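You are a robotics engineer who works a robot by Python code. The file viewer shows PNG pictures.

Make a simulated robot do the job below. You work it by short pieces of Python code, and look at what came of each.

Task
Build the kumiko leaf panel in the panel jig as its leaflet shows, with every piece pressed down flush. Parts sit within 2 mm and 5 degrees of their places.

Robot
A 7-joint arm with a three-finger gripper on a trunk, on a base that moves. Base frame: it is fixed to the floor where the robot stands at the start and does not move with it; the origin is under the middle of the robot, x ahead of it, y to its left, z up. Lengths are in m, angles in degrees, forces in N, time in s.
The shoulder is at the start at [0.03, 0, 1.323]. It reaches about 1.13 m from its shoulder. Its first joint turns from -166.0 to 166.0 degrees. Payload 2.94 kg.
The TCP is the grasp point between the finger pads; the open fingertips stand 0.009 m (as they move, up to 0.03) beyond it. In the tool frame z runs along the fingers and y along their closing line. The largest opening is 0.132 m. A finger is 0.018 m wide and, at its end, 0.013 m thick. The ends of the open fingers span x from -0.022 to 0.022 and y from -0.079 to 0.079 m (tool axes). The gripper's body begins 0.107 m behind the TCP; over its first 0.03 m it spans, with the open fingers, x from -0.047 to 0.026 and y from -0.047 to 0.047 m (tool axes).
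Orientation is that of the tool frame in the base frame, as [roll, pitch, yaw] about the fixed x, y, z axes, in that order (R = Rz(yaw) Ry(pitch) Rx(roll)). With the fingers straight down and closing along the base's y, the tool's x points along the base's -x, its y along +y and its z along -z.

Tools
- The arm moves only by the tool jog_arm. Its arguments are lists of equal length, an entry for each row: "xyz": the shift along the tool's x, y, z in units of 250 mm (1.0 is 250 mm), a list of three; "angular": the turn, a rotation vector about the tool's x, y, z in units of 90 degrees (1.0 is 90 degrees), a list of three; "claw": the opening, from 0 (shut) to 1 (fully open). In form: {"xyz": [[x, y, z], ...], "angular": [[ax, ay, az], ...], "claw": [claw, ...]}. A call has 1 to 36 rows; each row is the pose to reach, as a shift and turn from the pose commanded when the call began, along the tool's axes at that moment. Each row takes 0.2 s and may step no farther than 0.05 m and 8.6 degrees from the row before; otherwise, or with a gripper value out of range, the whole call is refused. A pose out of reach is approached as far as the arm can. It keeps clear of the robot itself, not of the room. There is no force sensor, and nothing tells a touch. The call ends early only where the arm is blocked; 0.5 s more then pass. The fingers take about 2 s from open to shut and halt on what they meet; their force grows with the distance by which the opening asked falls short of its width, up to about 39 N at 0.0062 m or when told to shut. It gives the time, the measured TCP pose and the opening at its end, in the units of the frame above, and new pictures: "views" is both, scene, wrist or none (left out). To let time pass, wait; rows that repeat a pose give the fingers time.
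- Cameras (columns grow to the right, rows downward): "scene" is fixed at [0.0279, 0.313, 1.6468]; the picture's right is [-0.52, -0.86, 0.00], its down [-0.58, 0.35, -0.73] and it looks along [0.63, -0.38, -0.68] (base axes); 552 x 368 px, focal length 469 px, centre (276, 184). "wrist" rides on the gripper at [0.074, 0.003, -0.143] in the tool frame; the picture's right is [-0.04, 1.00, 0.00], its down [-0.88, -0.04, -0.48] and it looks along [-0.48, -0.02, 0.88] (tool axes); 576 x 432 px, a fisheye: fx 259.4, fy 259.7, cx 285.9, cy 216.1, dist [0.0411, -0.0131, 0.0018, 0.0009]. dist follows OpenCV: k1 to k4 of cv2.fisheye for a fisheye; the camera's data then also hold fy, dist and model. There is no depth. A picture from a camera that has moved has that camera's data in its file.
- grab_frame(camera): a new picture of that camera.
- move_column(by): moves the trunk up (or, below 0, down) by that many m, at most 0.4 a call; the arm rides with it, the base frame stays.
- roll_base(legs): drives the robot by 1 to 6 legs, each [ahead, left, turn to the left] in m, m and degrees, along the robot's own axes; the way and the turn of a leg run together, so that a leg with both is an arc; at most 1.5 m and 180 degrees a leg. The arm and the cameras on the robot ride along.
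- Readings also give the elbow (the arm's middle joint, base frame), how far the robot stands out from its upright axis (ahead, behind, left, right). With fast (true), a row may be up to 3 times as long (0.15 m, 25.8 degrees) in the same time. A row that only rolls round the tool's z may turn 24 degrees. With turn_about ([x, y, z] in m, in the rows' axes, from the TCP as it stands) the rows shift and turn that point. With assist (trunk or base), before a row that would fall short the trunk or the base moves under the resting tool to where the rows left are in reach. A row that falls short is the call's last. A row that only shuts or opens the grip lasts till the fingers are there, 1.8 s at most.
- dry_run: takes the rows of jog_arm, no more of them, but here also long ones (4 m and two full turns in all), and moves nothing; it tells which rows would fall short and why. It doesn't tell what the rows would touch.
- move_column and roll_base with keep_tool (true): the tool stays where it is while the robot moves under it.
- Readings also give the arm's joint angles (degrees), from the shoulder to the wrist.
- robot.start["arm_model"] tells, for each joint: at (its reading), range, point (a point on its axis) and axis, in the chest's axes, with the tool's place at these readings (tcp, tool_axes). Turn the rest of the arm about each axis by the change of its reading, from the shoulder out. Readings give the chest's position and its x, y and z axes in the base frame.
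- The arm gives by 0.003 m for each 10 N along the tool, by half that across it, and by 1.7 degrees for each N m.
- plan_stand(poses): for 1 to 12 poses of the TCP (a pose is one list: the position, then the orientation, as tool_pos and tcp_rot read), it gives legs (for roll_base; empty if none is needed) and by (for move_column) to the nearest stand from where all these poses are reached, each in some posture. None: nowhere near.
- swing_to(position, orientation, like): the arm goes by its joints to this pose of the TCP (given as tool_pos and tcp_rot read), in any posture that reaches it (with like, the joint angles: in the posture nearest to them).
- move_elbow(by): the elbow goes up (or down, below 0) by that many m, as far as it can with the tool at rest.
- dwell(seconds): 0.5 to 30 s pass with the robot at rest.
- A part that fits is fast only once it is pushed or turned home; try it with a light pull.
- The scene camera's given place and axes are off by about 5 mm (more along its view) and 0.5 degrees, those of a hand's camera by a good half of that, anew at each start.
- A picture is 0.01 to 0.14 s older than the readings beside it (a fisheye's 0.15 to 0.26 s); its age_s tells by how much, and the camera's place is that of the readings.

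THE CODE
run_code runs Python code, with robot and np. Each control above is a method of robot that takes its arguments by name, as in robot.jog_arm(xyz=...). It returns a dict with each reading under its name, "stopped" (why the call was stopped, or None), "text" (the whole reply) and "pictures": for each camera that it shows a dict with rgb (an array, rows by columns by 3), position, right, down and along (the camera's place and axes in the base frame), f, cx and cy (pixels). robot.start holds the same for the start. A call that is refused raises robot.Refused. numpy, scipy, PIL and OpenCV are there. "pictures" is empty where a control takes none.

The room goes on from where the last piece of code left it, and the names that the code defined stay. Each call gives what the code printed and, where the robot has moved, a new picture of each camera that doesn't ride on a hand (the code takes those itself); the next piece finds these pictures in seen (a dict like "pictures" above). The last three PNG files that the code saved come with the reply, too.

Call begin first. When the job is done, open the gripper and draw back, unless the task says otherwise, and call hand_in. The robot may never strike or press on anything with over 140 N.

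Request:
begin()

```text
The code runs in /workdir/runs/start0.
time: 0.0
tool_pos: [0.3887, -0.3634, 1.0964]
tcp_rot: [-179.9, -0.1, -179.9]
gripper_width: 0.1318
joint angles: [45.5, 7.9, 38.4, 96.2, 0.1, 37.4, -45.6]
elbow: [0.1868, -0.1579, 1.67]
trunk travel left (down, up): [-0.387, 0.153]
robot x, y, heading: [0.0004, 0.0036, 0.0]
stands out: [0.455, 0.292, 0.27, 0.451]
chest position: [0.0034, -0.003, 1.3227]
chest axes: [[1.0, 0.0, -0.0032], [0.0, 1.0, 0.0017], [0.0032, -0.0017, 1.0]]
at 0 s; pictures: scene
```

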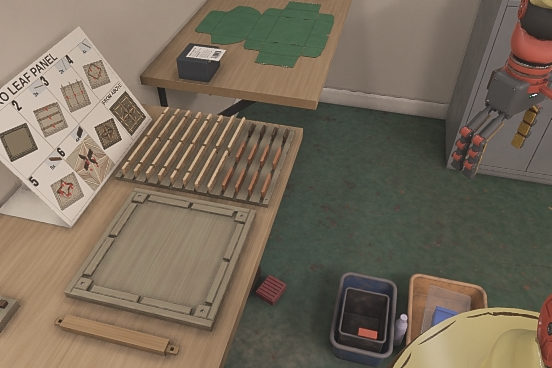

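```python
import json
from PIL import Image
s=robot.start
print(s.keys())
for k,v in s.items():
    if k not in('pictures','text'): print(k,v)
print({k:{a:b for a,b in v.items() if a!='rgb'} for k,v in s['pictures'].items()})
im=Image.fromarray(s['pictures']['scene']['rgb']); im.resize((1656,1104),Image.LANCZOS).save('s0.png')
w=robot.grab_frame(camera='wrist')
print(w.keys()); print({k:{a:b for a,b in v.items() if a!='rgb'} for k,v in w['pictures'].items()})
Image.fromarray(w['pictures']['wrist']['rgb']).resize((1152,864),Image.LANCZOS).save('w0.png')
```

```text
dict_keys(['stopped', 'text', 'time', 'tool_pos', 'tcp_rot', 'gripper_width', 'joint angles', 'elbow', 'trunk travel left (down, up)', 'robot x, y, heading', 'stands out', 'chest position', 'chest axes', 'pictures', 'arm_model'])
stopped None
time 0.0
tool_pos [0.3887, -0.3634, 1.0964]
tcp_rot [-179.9, -0.1, -179.9]
gripper_width 0.1318
joint angles [45.5, 7.9, 38.4, 96.2, 0.1, 37.4, -45.6]
elbow [0.1868, -0.1579, 1.67]
trunk travel left (down, up) [-0.387, 0.153]
robot x, y, heading [0.0004, 0.0036, 0.0]
stands out [0.455, 0.292, 0.27, 0.451]
chest position [0.0034, -0.003, 1.3227]
chest axes [[1.0, 0.0, -0.0032], [0.0, 1.0, 0.0017], [0.0032, -0.0017, 1.0]]
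arm_model {'at': [45.48, 7.92, 38.36, 96.17, 0.09, 37.42, -45.56], 'range': [[-164.0, 164.0], [-84.0, 118.0], [-26.0, 95.0], [2.0, 147.0], [-164.0, 164.0], [-115.0, 115.0], [-172.0, 172.0]], 'point': [[0.0264, 0.002, -0.1768], [0.0258, 0.0023, 0.0012], [0.0467, -0.0193, 0.2227], [0.1798, -0.1548, 0.3479], [0.2596, -0.2358, 0.2689], [0.3802, -0.3582, 0.0469], [0.3806, -0.3584, -0.0231]], 'axis': [[0.0032, -0.0017, -1.0], [0.713, 0.7011, 0.0011], [0.713, 0.7011, 0.0011], [0.713, 0.7011, 0.0011], [0.4298, -0.4359, -0.7907], [0.7139, 0.7002, 0.002], [0.0054, -0.0026, -1.0]], 'slides': [False, False, False, False, False, False, False], 'tcp': [0.3817, -0.3589, -0.2211], 'tool_axes': [[-1.0, -0.0001, -0.0054], [-0.0001, 1.0, -0.0026], [0.0054, -0.0026, -1.0]]}
{'scene': {'position': array([0.0279, 0.313 , 1.6468]), 'right': array([-0.5159, -0.8567,  0.    ]), 'down': array([-0.5827,  0.3509, -0.7331]), 'along': array([ 0.628 , -0.3781, -0.6802]), 'f': 469.4, 'cx': 276.0, 'cy': 184.0, 'age_s': 0.071}, 'wrist': {'position': array([ 0.3149, -0.3607,  1.2401]), 'right': array([0.0433, 0.9991, 0.001 ]), 'down': array([ 0.8791, -0.0386,  0.4749]), 'along': array([ 0.4745, -0.0197, -0.88  ]), 'f': 259.4, 'cx': 285.9, 'cy': 216.1, 'fy': 259.7, 'dist': array([ 0.0411, -0.0131,  0.0018,  0.0009]), 'model': 'fisheye', 'age_s': 0.196}}
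dict_keys(['stopped', 'text', 'taken', 'pictures'])
{'wrist': {'position': array([ 0.3149, -0.3607,  1.2401]), 'right': array([0.0433, 0.9991, 0.001 ]), 'down': array([ 0.8791, -0.0386,  0.4749]), 'along': array([ 0.4745, -0.0197, -0.88  ]), 'f': 259.4, 'cx': 285.9, 'cy': 216.1, 'fy': 259.7, 'dist': array([ 0.0411, -0.0131,  0.0018,  0.0009]), 'model': 'fisheye', 'age_s': 0.196}}
at 0 s; pictures: s0.png, w0.png
```

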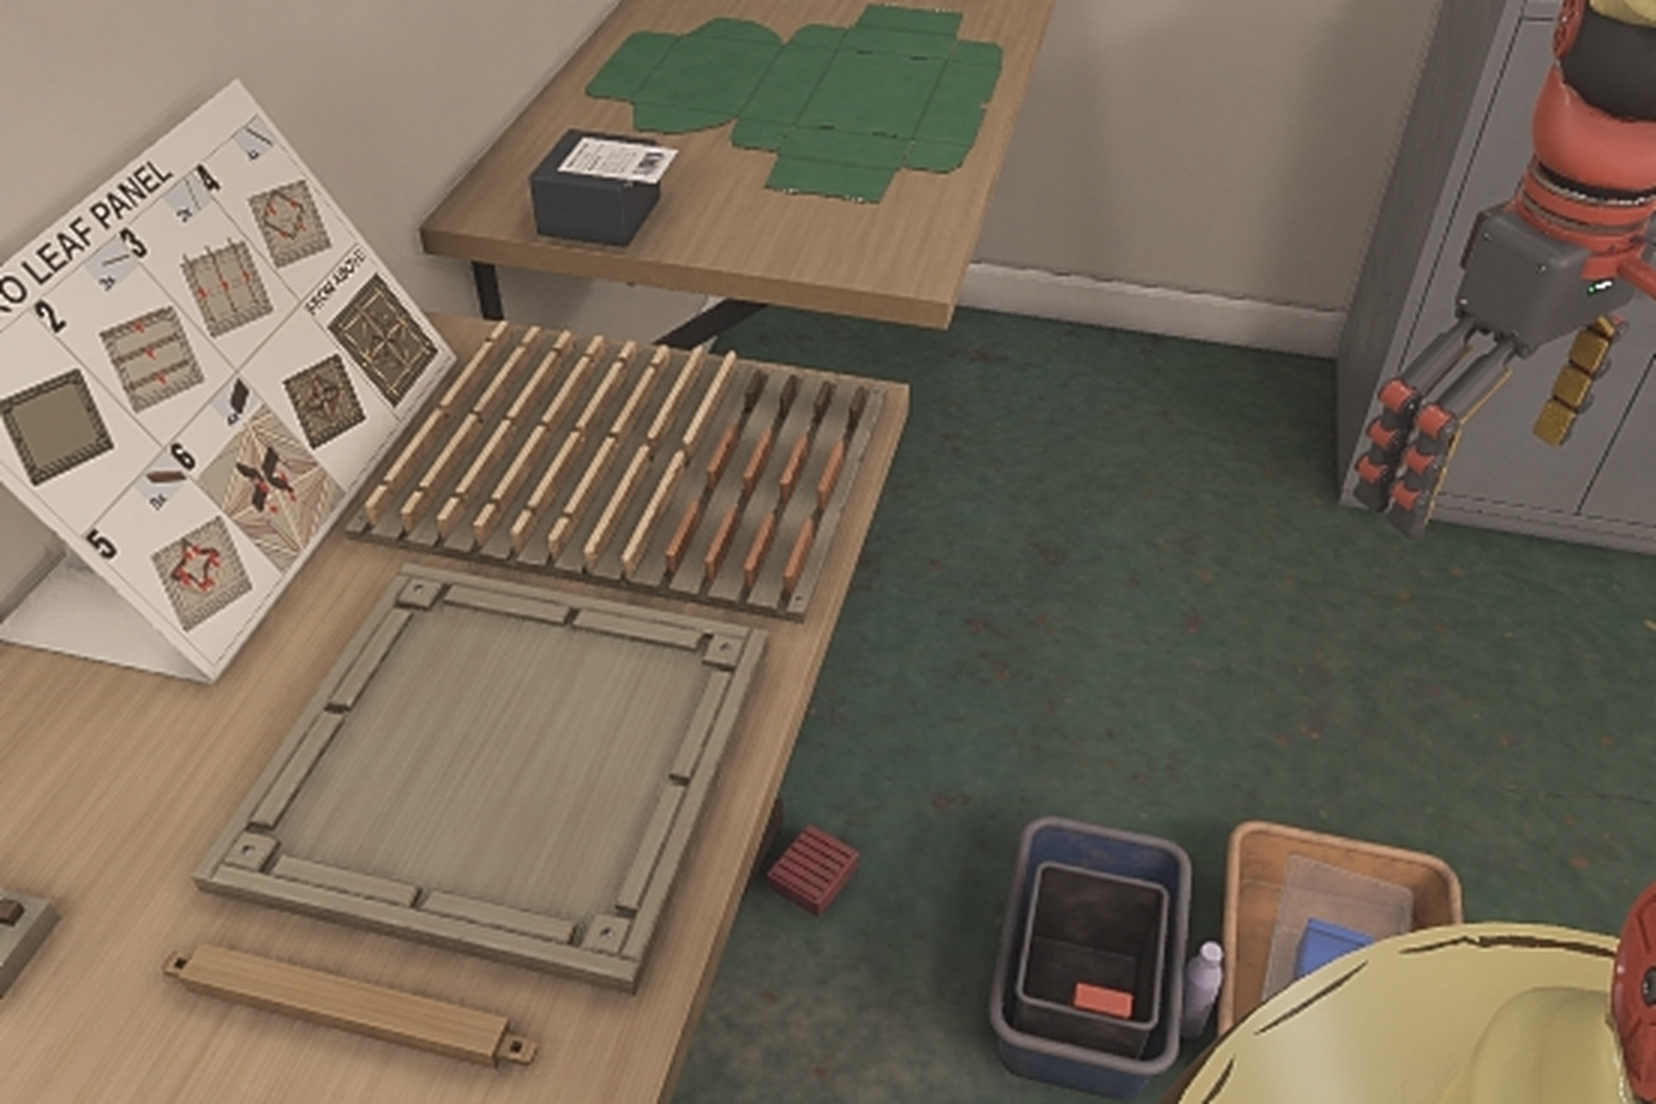

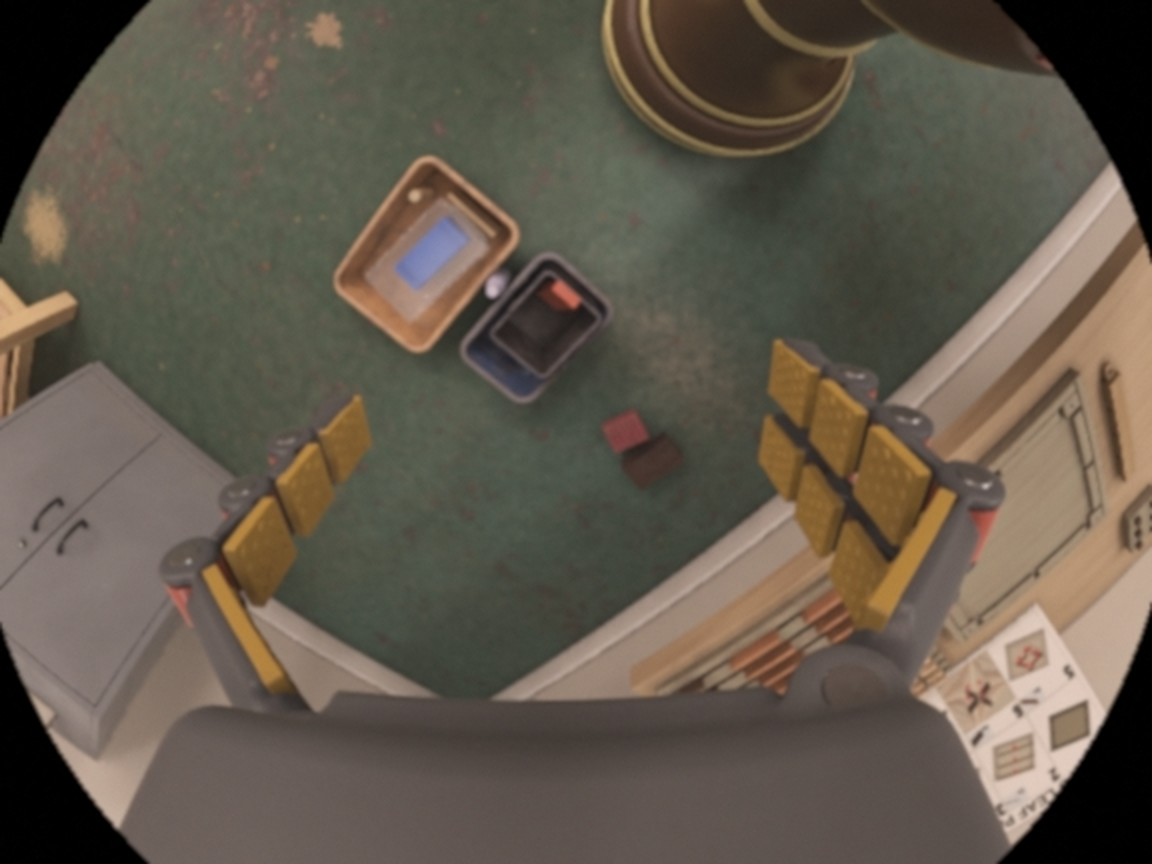

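```python
import cv2, time, pickle
from scipy.spatial.transform import Rotation as Rot
from PIL import Image, ImageDraw
np.set_printoptions(precision=4,suppress=True,linewidth=160)
def camR(p):
    M=np.stack([p['right'],p['down'],p['along']],1).astype(float)
    U,S,Vt=np.linalg.svd(M); return U@Vt
def ray(p,uv):
    uv=np.atleast_2d(np.array(uv,float))
    x=(uv[:,0]-p['cx'])/p['f']; y=(uv[:,1]-p['cy'])/p.get('fy',p['f'])
    if p.get('model')=='fisheye':
        td=np.hypot(x,y); k=p['dist']; t=td.copy()
        for i in range(10):
            f=t*(1+k[0]*t**2+k[1]*t**4+k[2]*t**6+k[3]*t**8)-td
            d=1+3*k[0]*t**2+5*k[1]*t**4+7*k[2]*t**6+9*k[3]*t**8
            t-=f/d
        s=np.sin(t)/np.maximum(td,1e-9)
        d=np.stack([x*s,y*s,np.cos(t)],1)
    else:
        d=np.stack([x,y,np.ones_like(x)],1); d/=np.linalg.norm(d,axis=1)[:,None]
    return d@camR(p).T
def proj(p,X):
    X=np.atleast_2d(np.array(X,float)); c=(X-p['position'])@camR(p)
    if p.get('model')=='fisheye':
        r=np.hypot(c[:,0],c[:,1]); t=np.arctan2(r,c[:,2]); k=p['dist']
        td=t*(1+k[0]*t**2+k[1]*t**4+k[2]*t**6+k[3]*t**8); s=td/np.maximum(r,1e-12)
        return np.stack([p['cx']+p['f']*c[:,0]*s,p['cy']+p['fy']*c[:,1]*s],1)
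    return np.stack([p['cx']+p['f']*c[:,0]/c[:,2],p['cy']+p['f']*c[:,1]/c[:,2]],1)
def onz(p,uv,z):
    d=ray(p,uv); t=(z-p['position'][2])/d[:,2]; return p['position']+d*t[:,None]
def tri(obs):
    A=np.zeros((3,3));b=np.zeros(3)
    for p,uv in obs:
        d=ray(p,uv)[0]; M=np.eye(3)-np.outer(d,d); A+=M;b+=M@p['position']
    X=np.linalg.solve(A,b)
    return X,[ (proj(p,X)[0]-uv).round(1) for p,uv in obs]
S0=s['pictures']['scene'];W0=w['pictures']['wrist']
print(tri([(S0,np.array([635,975])/3),(W0,np.array([1075,372])/2)]))
print(tri([(S0,np.array([195,880])/3),(W0,np.array([1105,512])/2)]))
print(tri([(S0,np.array([405,566])/3),(W0,np.array([965,638])/2)]))
print(tri([(S0,np.array([908,387])/3),(W0,np.array([632,668])/2)]))
print(tri([(S0,np.array([213,680])/3),(W0,np.array([1038,604])/2)]))
```

```text
(array([0.4732, 0.1786, 0.8679]), [array([1.8, 3.2]), array([0.4, 3.1])])
(array([0.6862, 0.3943, 0.8661]), [array([0.8, 2.3]), array([0.1, 1.6])])
(array([0.8834, 0.1844, 0.8777]), [array([0.9, 3.9]), array([-0.1,  3.2])])
(array([ 0.9082, -0.309 ,  0.8379]), [array([1. , 6.5]), array([-0.9,  6.9])])
(array([0.8577, 0.3427, 0.8655]), [array([0.6, 2.2]), array([0. , 1.6])])
at 0 s; pictures: none, as the robot has not moved
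```

```python
for n,uv in dict(blue1=(1035,820),blue2=(1188,850),blue3=(1170,1080),blue4=(993,1040),or1=(1240,825),or2=(1455,870),red=(815,870)).items():
    print(n,onz(S0,np.array(uv)/3,0.15 if n!='red' else 0.04))
for n,uv in dict(blue1=(550,255),blue2=(610,312),blue3=(525,402),blue4=(460,350),or1=(428,157),or2=(520,235),base1=(603,30),base2=(730,155),base3=(855,70)).items():
    print(n,onz(W0,np.array(uv)/2,0.15))
for n,uv in dict(t1=(908,387),t2=(665,1090),rack1=(803,612),rack2=(885,392),rack3=(347,530),rack4=(490,325),bar1=(170,965),bar2=(530,1050),j1=(635,975),j2=(195,880),j3=(405,566),j4=(768,632),lf1=(213,680),lf2=(455,358),blk=(55,905)).items():
    print(n,onz(S0,np.array(uv)/3,0.86))
def plan(ps): 
    r=robot.plan_stand(poses=ps); print(r['text'] if isinstance(r,dict) and 'text' in r else r)
plan([[0.68,0.18,0.87,180,0,-135],[1.0,0.1,0.87,180,0,-135],[0.85,-0.25,0.87,180,0,-135],[0.68,0.40,0.87,180,0,-135],[0.88,0.18,0.87,180,0,-135]])
```

```text
blue1 [[ 0.8337 -0.4855  0.15  ]]
blue2 [[ 0.6959 -0.624   0.15  ]]
blue3 [[ 0.4734 -0.3995  0.15  ]]
blue4 [[ 0.6137 -0.2588  0.15  ]]
or1 [[ 0.6907 -0.7077  0.15  ]]
or2 [[ 0.5    -0.8911  0.15  ]]
red [[ 0.9801 -0.2399  0.04  ]]
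blue1 [[ 0.4833 -0.4122  0.15  ]]
blue2 [[ 0.6125 -0.2901  0.15  ]]
blue3 [[ 0.8184 -0.4902  0.15  ]]
blue4 [[ 0.6827 -0.6265  0.15  ]]
or1 [[ 0.2577 -0.6487  0.15  ]]
or2 [[ 0.4375 -0.4717  0.15  ]]
base1 [[ 0.0218 -0.2864  0.15  ]]
base2 [[ 0.2774 -0.0359  0.15  ]]
base3 [[0.0621 0.2496 0.15  ]]
t1 [[ 0.9109 -0.3065  0.86  ]]
t2 [[0.409  0.1943 0.86  ]]
rack1 [[ 0.7051 -0.0718  0.86  ]]
rack2 [[ 0.9154 -0.2837  0.86  ]]
rack3 [[0.9848 0.2059 0.86  ]]
rack4 [[ 1.2119 -0.0077  0.86  ]]
bar1 [[0.6415 0.4229 0.86  ]]
bar2 [[0.4727 0.2521 0.86  ]]
j1 [[0.4855 0.1773 0.86  ]]
j2 [[0.6975 0.395  0.86  ]]
j3 [[0.9174 0.1787 0.86  ]]
j4 [[ 0.7003 -0.0377  0.86  ]]
lf1 [[0.8711 0.3424 0.86  ]]
lf2 [[1.1757 0.0419 0.86  ]]
blk [[0.7247 0.477  0.86  ]]
legs: [[0.3, 0.075, 0.0]]
by: 0.0
at 0 s; pictures: scene
```

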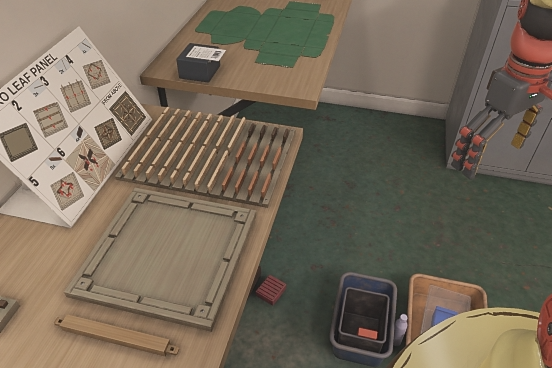

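```python
def show(r):
    for k in ('stopped','time','tool_pos','tcp_rot','gripper_width','joint angles','robot x, y, heading','trunk travel left (down, up)'):
        if k in r: print(k,r[k],end='; ')
    print()
r=robot.roll_base(legs=[[0.25,-0.125,0],[0,0,45]])
print(r['text'])
p=r['pictures']['scene'];print({a:b for a,b in p.items() if a!='rgb'})
w=robot.grab_frame(camera='wrist')['pictures']['wrist']
Image.fromarray(w['rgb']).rotate(180).resize((1152,864),Image.LANCZOS).save('w0.png')
```

```text
time: 4.7
tool_pos: [0.7814, -0.1077, 1.0965]
tcp_rot: [179.9, -0.1, -135.0]
gripper_width: 0.1318
joint angles: [45.5, 8.0, 38.3, 96.1, 0.0, 37.5, -45.5]
elbow: [0.494, -0.1055, 1.6706]
trunk travel left (down, up): [-0.387, 0.153]
robot x, y, heading: [0.2501, -0.1235, 45.1]
stands out: [0.455, 0.291, 0.27, 0.452]
chest position: [0.2547, -0.1237, 1.3223]
chest axes: [[0.707, 0.7072, -0.0031], [-0.7072, 0.707, 0.0019], [0.0035, 0.0009, 1.0]]
{'position': array([0.0279, 0.313 , 1.6468]), 'right': array([-0.5159, -0.8567,  0.    ]), 'down': array([-0.5827,  0.3509, -0.7331]), 'along': array([ 0.628 , -0.3781, -0.6802]), 'f': 469.4, 'cx': 276.0, 'cy': 184.0, 'age_s': 0.095}
at 5 s; pictures: scene, w0.png
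```

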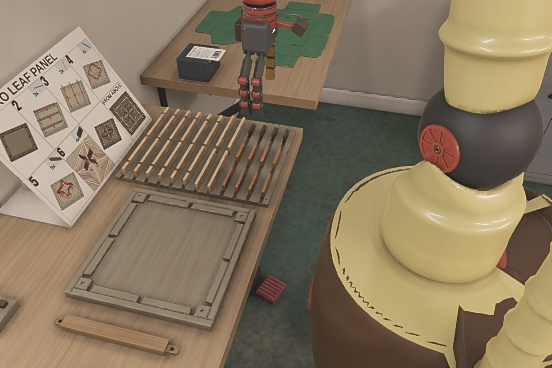

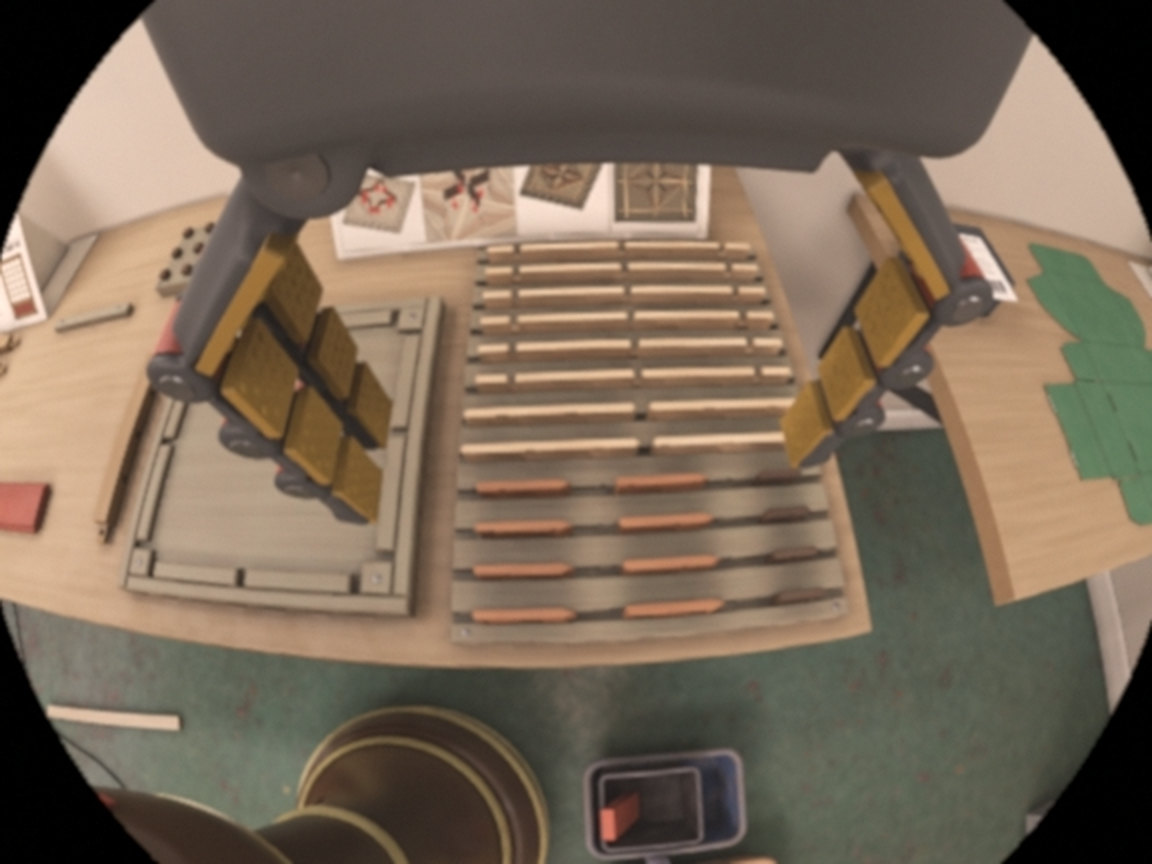

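```python
from scipy.spatial.transform import Slerp
a=np.radians(-45.0)
TW=np.array([[np.cos(a),-np.sin(a),0],[np.sin(a),np.cos(a),0],[0,0,1]])  # table axes (u,v,z) in base
def toT(X): return np.array(X)@TW
def toB(X): return np.array(X)@TW.T
NOM=np.array([[0,-1,0],[-1,0,0],[0,0,-1.]])  # tool axes in table frame (cols)
def Rt(psi=0,tilt=0,roll=0):
    return Rot.from_euler('z',psi,degrees=True).as_matrix()@NOM@Rot.from_euler('y',-tilt,degrees=True).as_matrix()@Rot.from_euler('x',roll,degrees=True).as_matrix()
ST={}
def meas(r):
    return toT(r['tool_pos']), TW.T@Rot.from_euler('xyz',r['tcp_rot'],degrees=True).as_matrix()
def sync(r):
    ST['p'],ST['R']=meas(r); ST['r']=r
sync(r); ST['claw']=1.0
def rows_for(ways,step=0.04,ang=7.0):
    p,R=ST['p'],ST['R']; out=[]
    for wp in ways:
        p2=np.array(wp[0],float) if wp[0] is not None else p; R2=wp[1] if wp[1] is not None else R
        st=wp[2] if len(wp)>2 else step
        rv=Rot.from_matrix(R.T@R2).as_rotvec()
        lim=ang
        if np.linalg.norm(rv[:2])<0.02*max(np.linalg.norm(rv),1e-9): lim=ang
        n=max(1,int(np.ceil(max(np.linalg.norm(p2-p)/st,np.degrees(np.linalg.norm(rv))/lim)-1e-6)))
        for i in range(1,n+1):
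            out.append((p+(p2-p)*i/n,R@Rot.from_rotvec(rv*i/n).as_matrix()))
        p,R=p2,R2
    return out
def rel(rows,claw):
    p0,R0=ST['p'],ST['R']
    return dict(xyz=[((R0.T@(p-p0))/0.25).tolist() for p,R in rows],angular=[(Rot.from_matrix(R0.T@R).as_rotvec()/(np.pi/2)).tolist() for p,R in rows],claw=[float(claw)]*len(rows))
def runrows(rows,claw=None,hold=0,quiet=False):
    if claw is None: claw=ST['claw']
    ST['claw']=claw
    rows=rows+[rows[-1]]*hold
    while rows:
        ch,rows=rows[:24],rows[24:]
        r=robot.jog_arm(**rel(ch,claw))
        if r['stopped']:
            print('STOPPED',r['stopped']); sync(r); rep(); raise RuntimeError('stopped')
        ST['p'],ST['R']=ch[-1]; ST['r']=r
    if not quiet: rep()
    return r
def rep():
    r=ST['r'];p,R=meas(r)
    print('t',r['time'],'p',p,'err mm',((p-ST['p'])*1000).round(1),'rot err',Rot.from_matrix(R@ST['R'].T).as_rotvec(degrees=True).round(2),'w',r['gripper_width'],'q',r['joint angles'])
def go(p=None,R=None,claw=None,step=0.04,hold=0,quiet=False):
    return runrows(rows_for([(p,R)],step),claw,hold,quiet)
def path(ways,claw=None,step=0.04,hold=0,quiet=False):
    return runrows(rows_for(ways,step),claw,hold,quiet)
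def dry(ways):
    r=robot.dry_run(**rel([(np.array(p,float),R) for p,R in ways],ST['claw'])); print(r['text'])
def camT(p):
    q=dict(p)
    for k in('position','right','down','along'): q[k]=toT(p[k])
    return q
PICS={}
def grab(name=None,cam='wrist',wait=0.5):
    if wait: 
        ST['r']=robot.dwell(seconds=wait)
    q=camT(robot.grab_frame(camera=cam)['pictures'][cam]); q['tool']=meas(ST['r']); q['w']=ST['r']['gripper_width']
    if name: PICS[name]=q
    return q
def save(q,fn,k=2,box=None,flip=True):
    im=Image.fromarray(q['rgb'])
    if box: im=im.crop(box)
    if flip and q.get('model')=='fisheye': im=im.rotate(180)
    im.resize((int(im.width*k),int(im.height*k)),Image.BICUBIC).save(fn)
print(ST['p'],ST['R'],Rt())
CAMO=np.array([0.074,0.003,-0.143])
R=Rt(0,20); print(R)
pt=np.array([0.585,0.70,1.19])-R@CAMO; print(pt)
dry([(pt,R)])
```

```text
[0.6287 0.4764 1.0965] [[ 0.     -1.     -0.0017]
 [-1.      0.     -0.0017]
 [ 0.0017  0.0017 -1.    ]] [[ 0. -1.  0.]
 [-1.  0.  0.]
 [ 0.  0. -1.]]
[[ 0.     -1.      0.    ]
 [-0.9397  0.      0.342 ]
 [-0.342   0.     -0.9397]]
[0.588  0.8184 1.0809]
every row is in reach
at 5 s; pictures: scene
```

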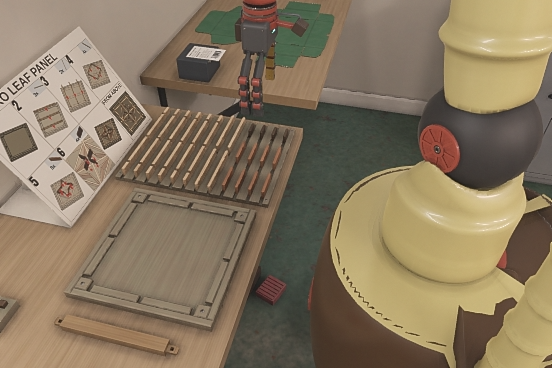

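```python
ST0=camT(S0)
b=onz(ST0,np.array([455,358])/3,0.86)[0]; d=ray(ST0,np.array([237,80])/3)[0]
top=ST0['position']+d*(b[0]-ST0['position'][0])/d[0]; print(b,top, onz(ST0,np.array([213,680])/3,0.86))
go([0.585,0.78,1.06],Rt(0,22))
q=grab('leaf0'); save(q,'w0.png',2.5)
```

```text
[0.8017 0.861  0.86  ] [0.8017 1.0119 1.1226] [[0.3738 0.8581 0.86  ]]
t 7.4 p [0.5837 0.7793 1.0594] err mm [-1.3 -0.7 -0.6] rot err [-0.2  -0.28  0.19] w 0.1318 q [29.6, 27.5, 36.5, 72.2, 24.4, 26.3, -50.2]
at 8 s; pictures: scene, w0.png
```

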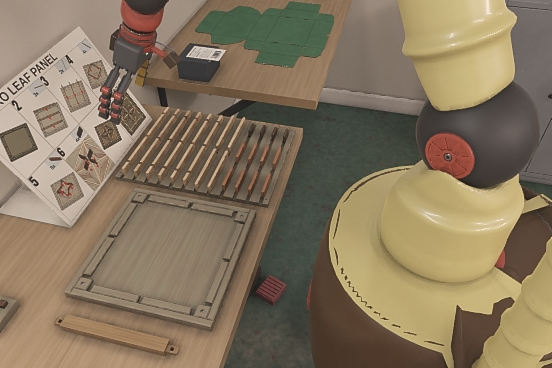

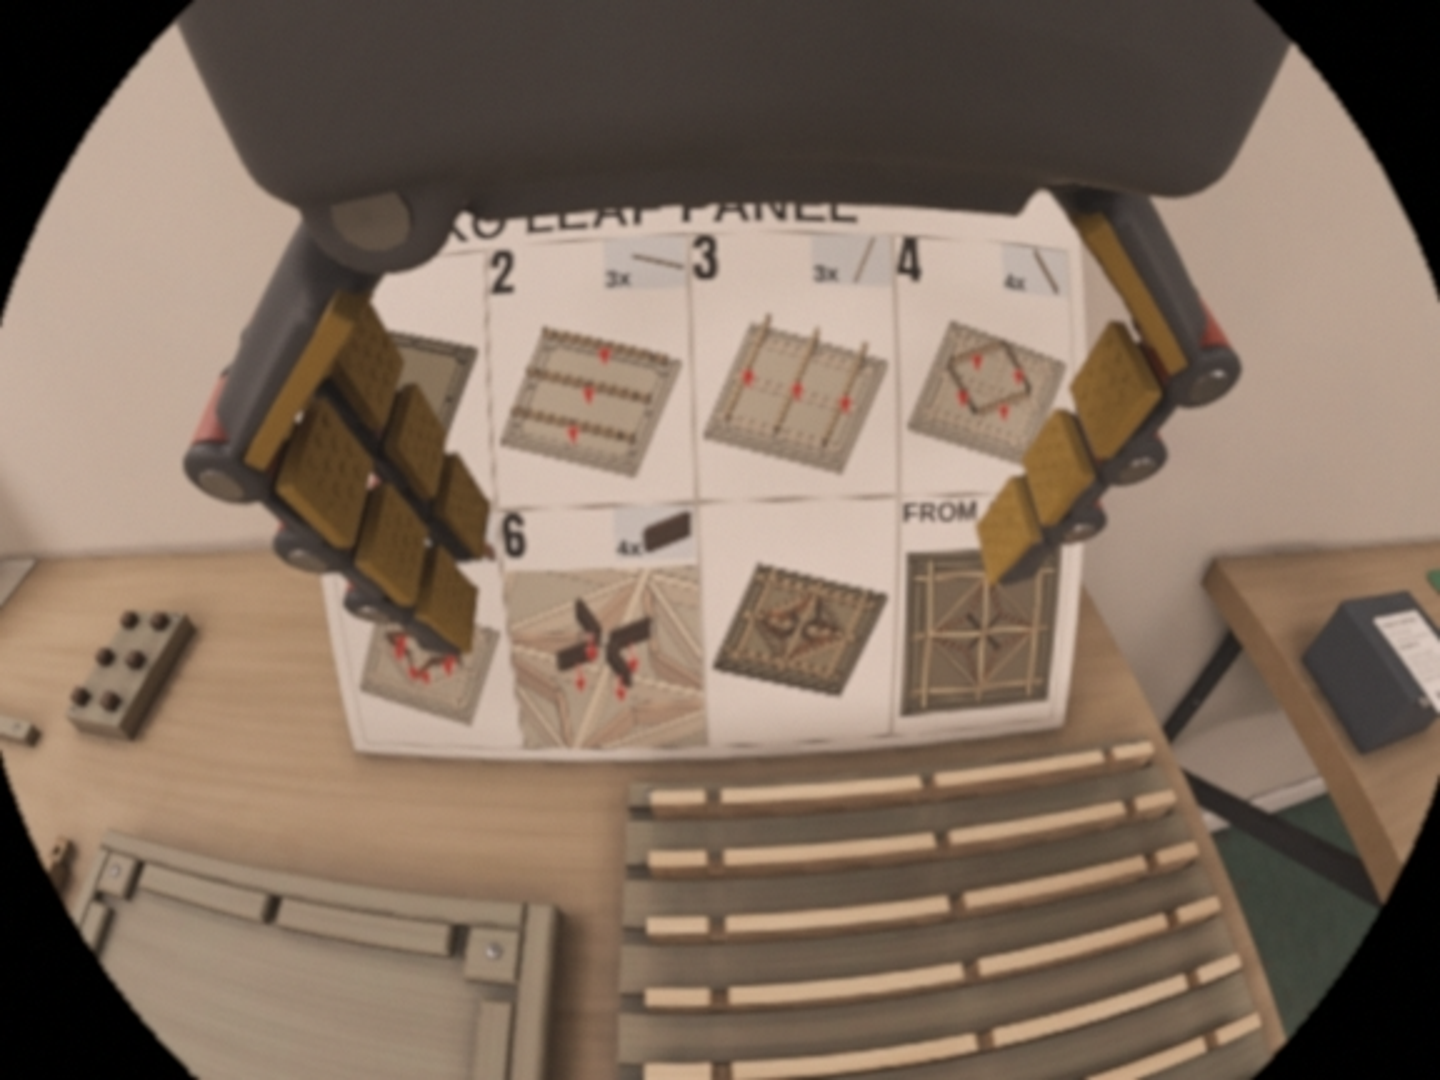

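```python
def rectify(q,O,ex,ey,w,h,res):
    # O top-left corner; ex right; ey down
    nx,ny=int(round(w/res)),int(round(h/res))
    gx,gy=np.meshgrid((np.arange(nx)+.5)*res,(np.arange(ny)+.5)*res)
    X=np.array(O)+gx[...,None]*np.array(ex)+gy[...,None]*np.array(ey)
    uv=proj(q,X.reshape(-1,3)).reshape(ny,nx,2).astype(np.float32)
    return cv2.remap(q['rgb'],uv[...,0],uv[...,1],cv2.INTER_CUBIC)
def sharpen(im,s=3,a=1.0):
    f=im.astype(np.float32); return np.clip(f+a*(f-cv2.GaussianBlur(f,(0,0),s)),0,255).astype(np.uint8)
es=np.array([0,0.5,0.866]); en=np.array([0,-0.866,0.5]); L0=np.array([0,0.86,0.86])
def leafview(u,sv,d=0.045):
    c=L0+np.array([u,0,0])+es*sv
    go(c+en*d,Rt(0,31),quiet=True); q=grab()
    return q,rectify(q,c+np.array([-0.065,0,0])+es*0.075,[1,0,0],-es,0.13,0.15,0.0002)
ims=[]
for u,sv in [(0.745,0.065),(0.64,0.065),(0.535,0.065),(0.43,0.065)]:
    q,im=leafview(u,sv); PICS['L%d_%d'%(u*1000,sv*1000)]=q; ims.append(sharpen(im,5,1.0))
rep()
Image.fromarray(np.hstack(ims[1::-1])).save('a.png');Image.fromarray(np.hstack(ims[:1:-1])).save('b.png')
```

```text
t 16.5 p [0.4291 0.8537 0.9404] err mm [-0.9  0.2  1.6] rot err [-0.1  -0.26 -0.05] w 0.1318 q [15.3, 30.8, 55.6, 58.2, 56.0, 9.2, -68.9]
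at 17 s; pictures: scene, a.png, b.png
```

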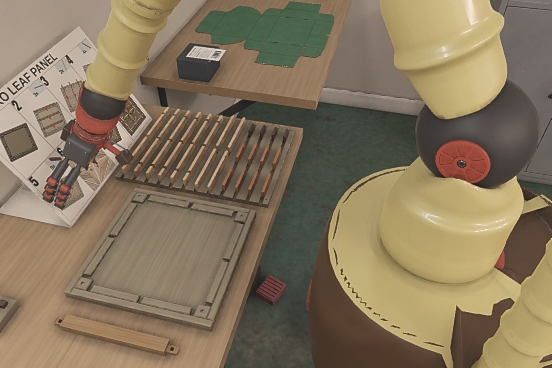

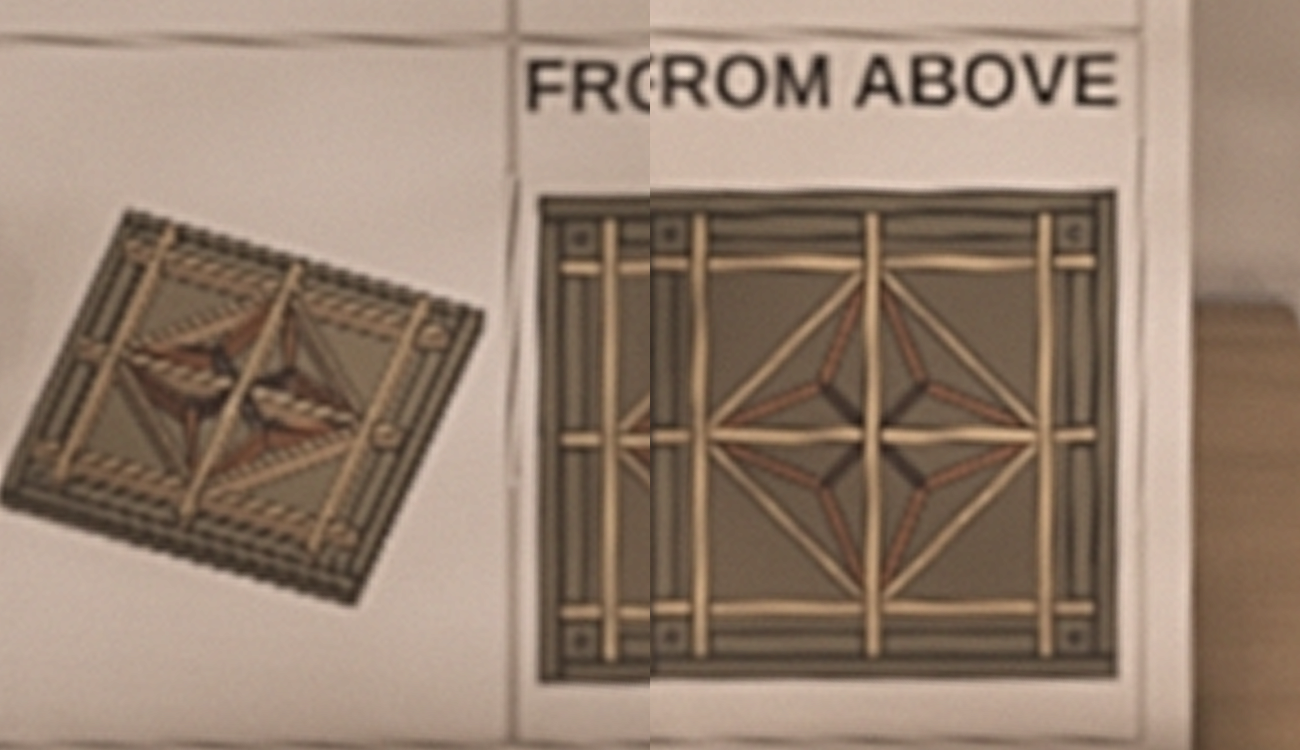

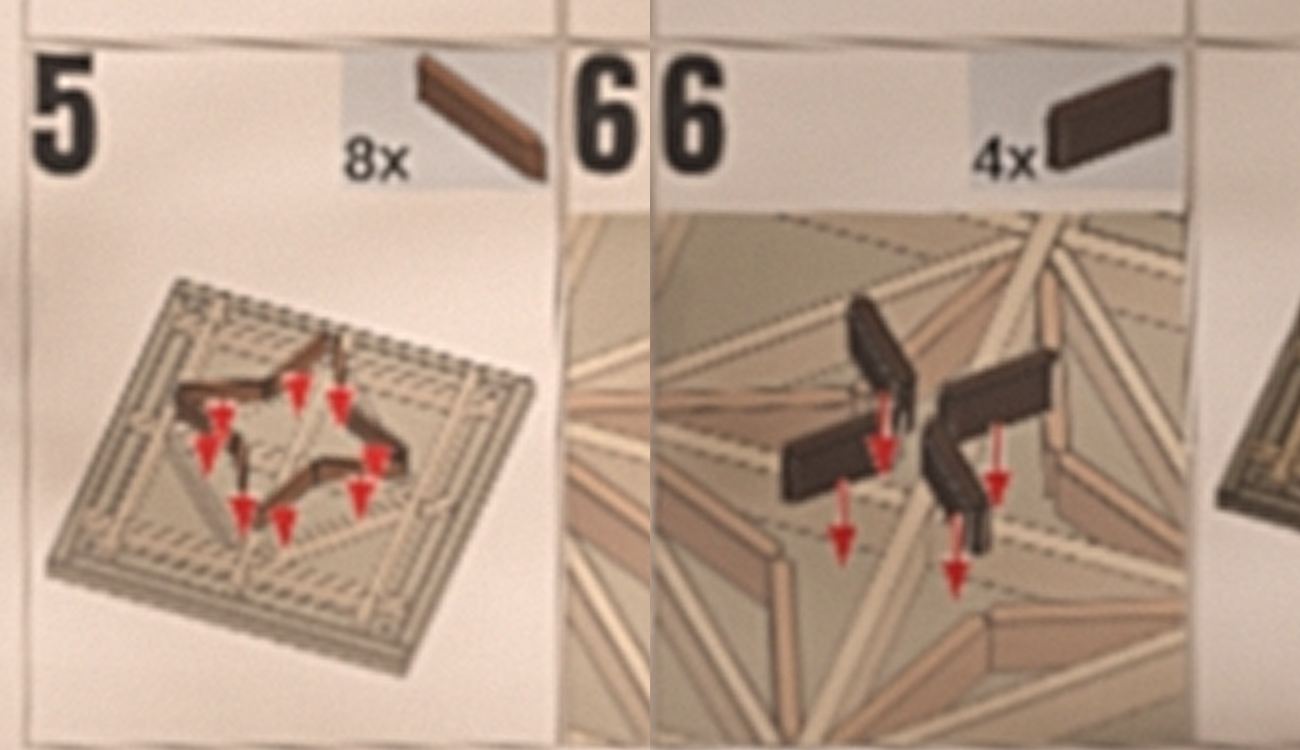

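```python
ims=[]
for u,sv in [(0.43,0.2),(0.535,0.2),(0.64,0.2),(0.745,0.2)]:
    q,im=leafview(u,sv); PICS['L%d_%d'%(u*1000,sv*1000)]=q; ims.append(sharpen(im,5,1.0))
rep()
Image.fromarray(np.hstack(ims[:2])).save('a.png');Image.fromarray(np.hstack(ims[2:])).save('b.png')
```

```text
t 23.3 p [0.7447 0.919  1.057 ] err mm [-0.3 -2.1  1.3] rot err [-0.2  -0.17 -0.1 ] w 0.1318 q [35.9, 63.2, 11.9, 42.9, 28.2, 39.2, -54.4]
at 23 s; pictures: scene, a.png, b.png
```

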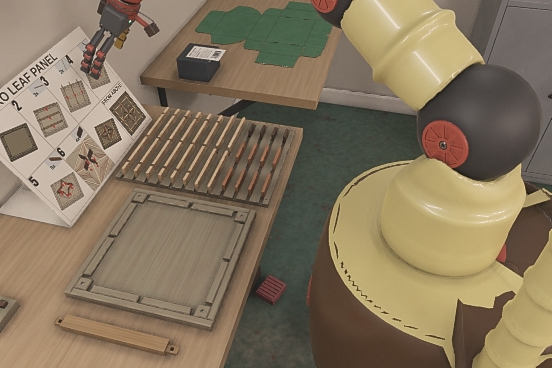

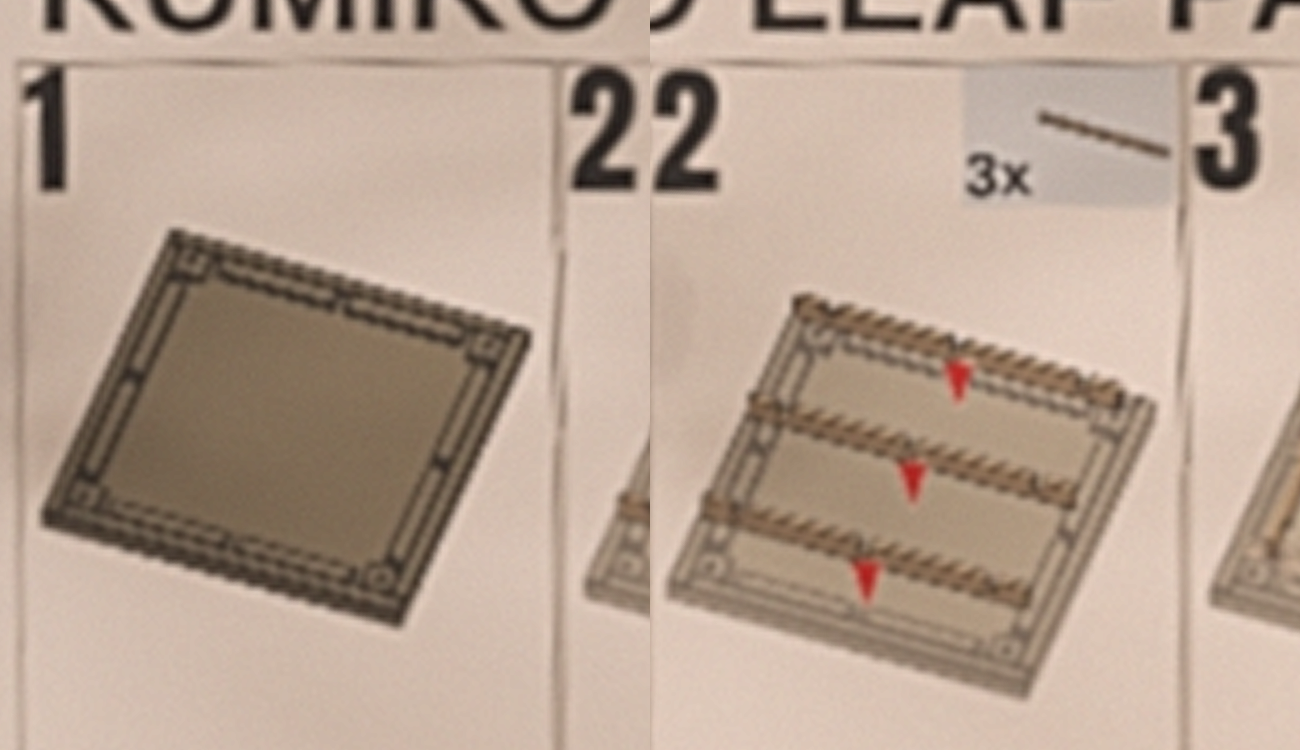

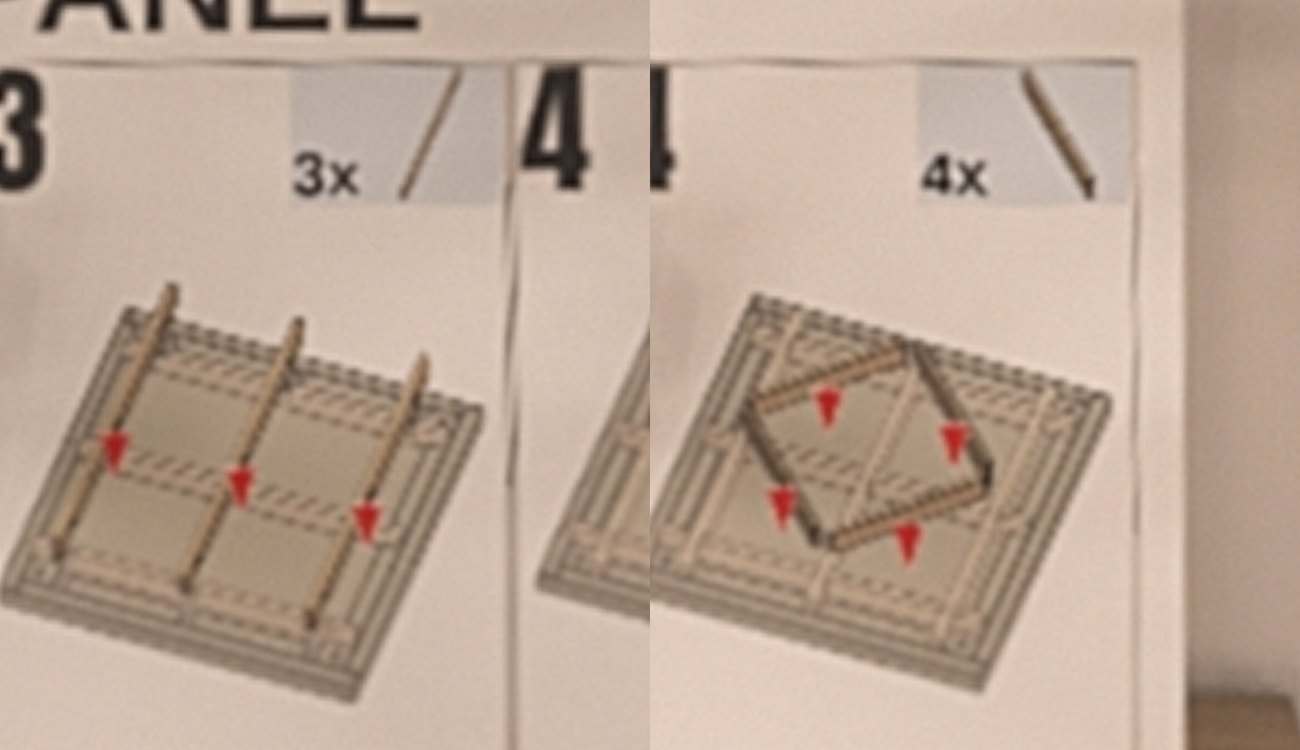

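```python
path([([0.72,0.80,1.05],Rt(0,15)),([0.70,0.76,0.94],Rt(0,0))])
q=grab('r1'); save(q,'a.png',2.5)
go([0.70,0.62,0.94],Rt(0,0))
q=grab('r2'); save(q,'b.png',2.5)
go([0.70,0.51,0.94],Rt(0,0))
q=grab('r3'); save(q,'c.png',2.5)
```

```text
t 25.3 p [0.6973 0.7587 0.9414] err mm [-2.7 -1.3  1.4] rot err [ 0.1 -0.1 -0.1] w 0.1318 q [34.1, 61.0, 16.0, 53.2, 0.1, 49.2, -34.1]
t 27.6 p [0.6988 0.6187 0.9427] err mm [-1.2 -1.3  2.7] rot err [ 0.2 -0.1 -0.1] w 0.1318 q [40.9, 44.3, 26.7, 73.5, 0.2, 35.0, -41.0]
t 29.7 p [0.6981 0.5098 0.9428] err mm [-1.9 -0.2  2.8] rot err [ 0.2 -0.1 -0. ] w 0.1318 q [48.0, 35.1, 32.5, 85.2, 0.3, 26.7, -48.2]
at 30 s; pictures: scene, a.png, b.png, c.png
```

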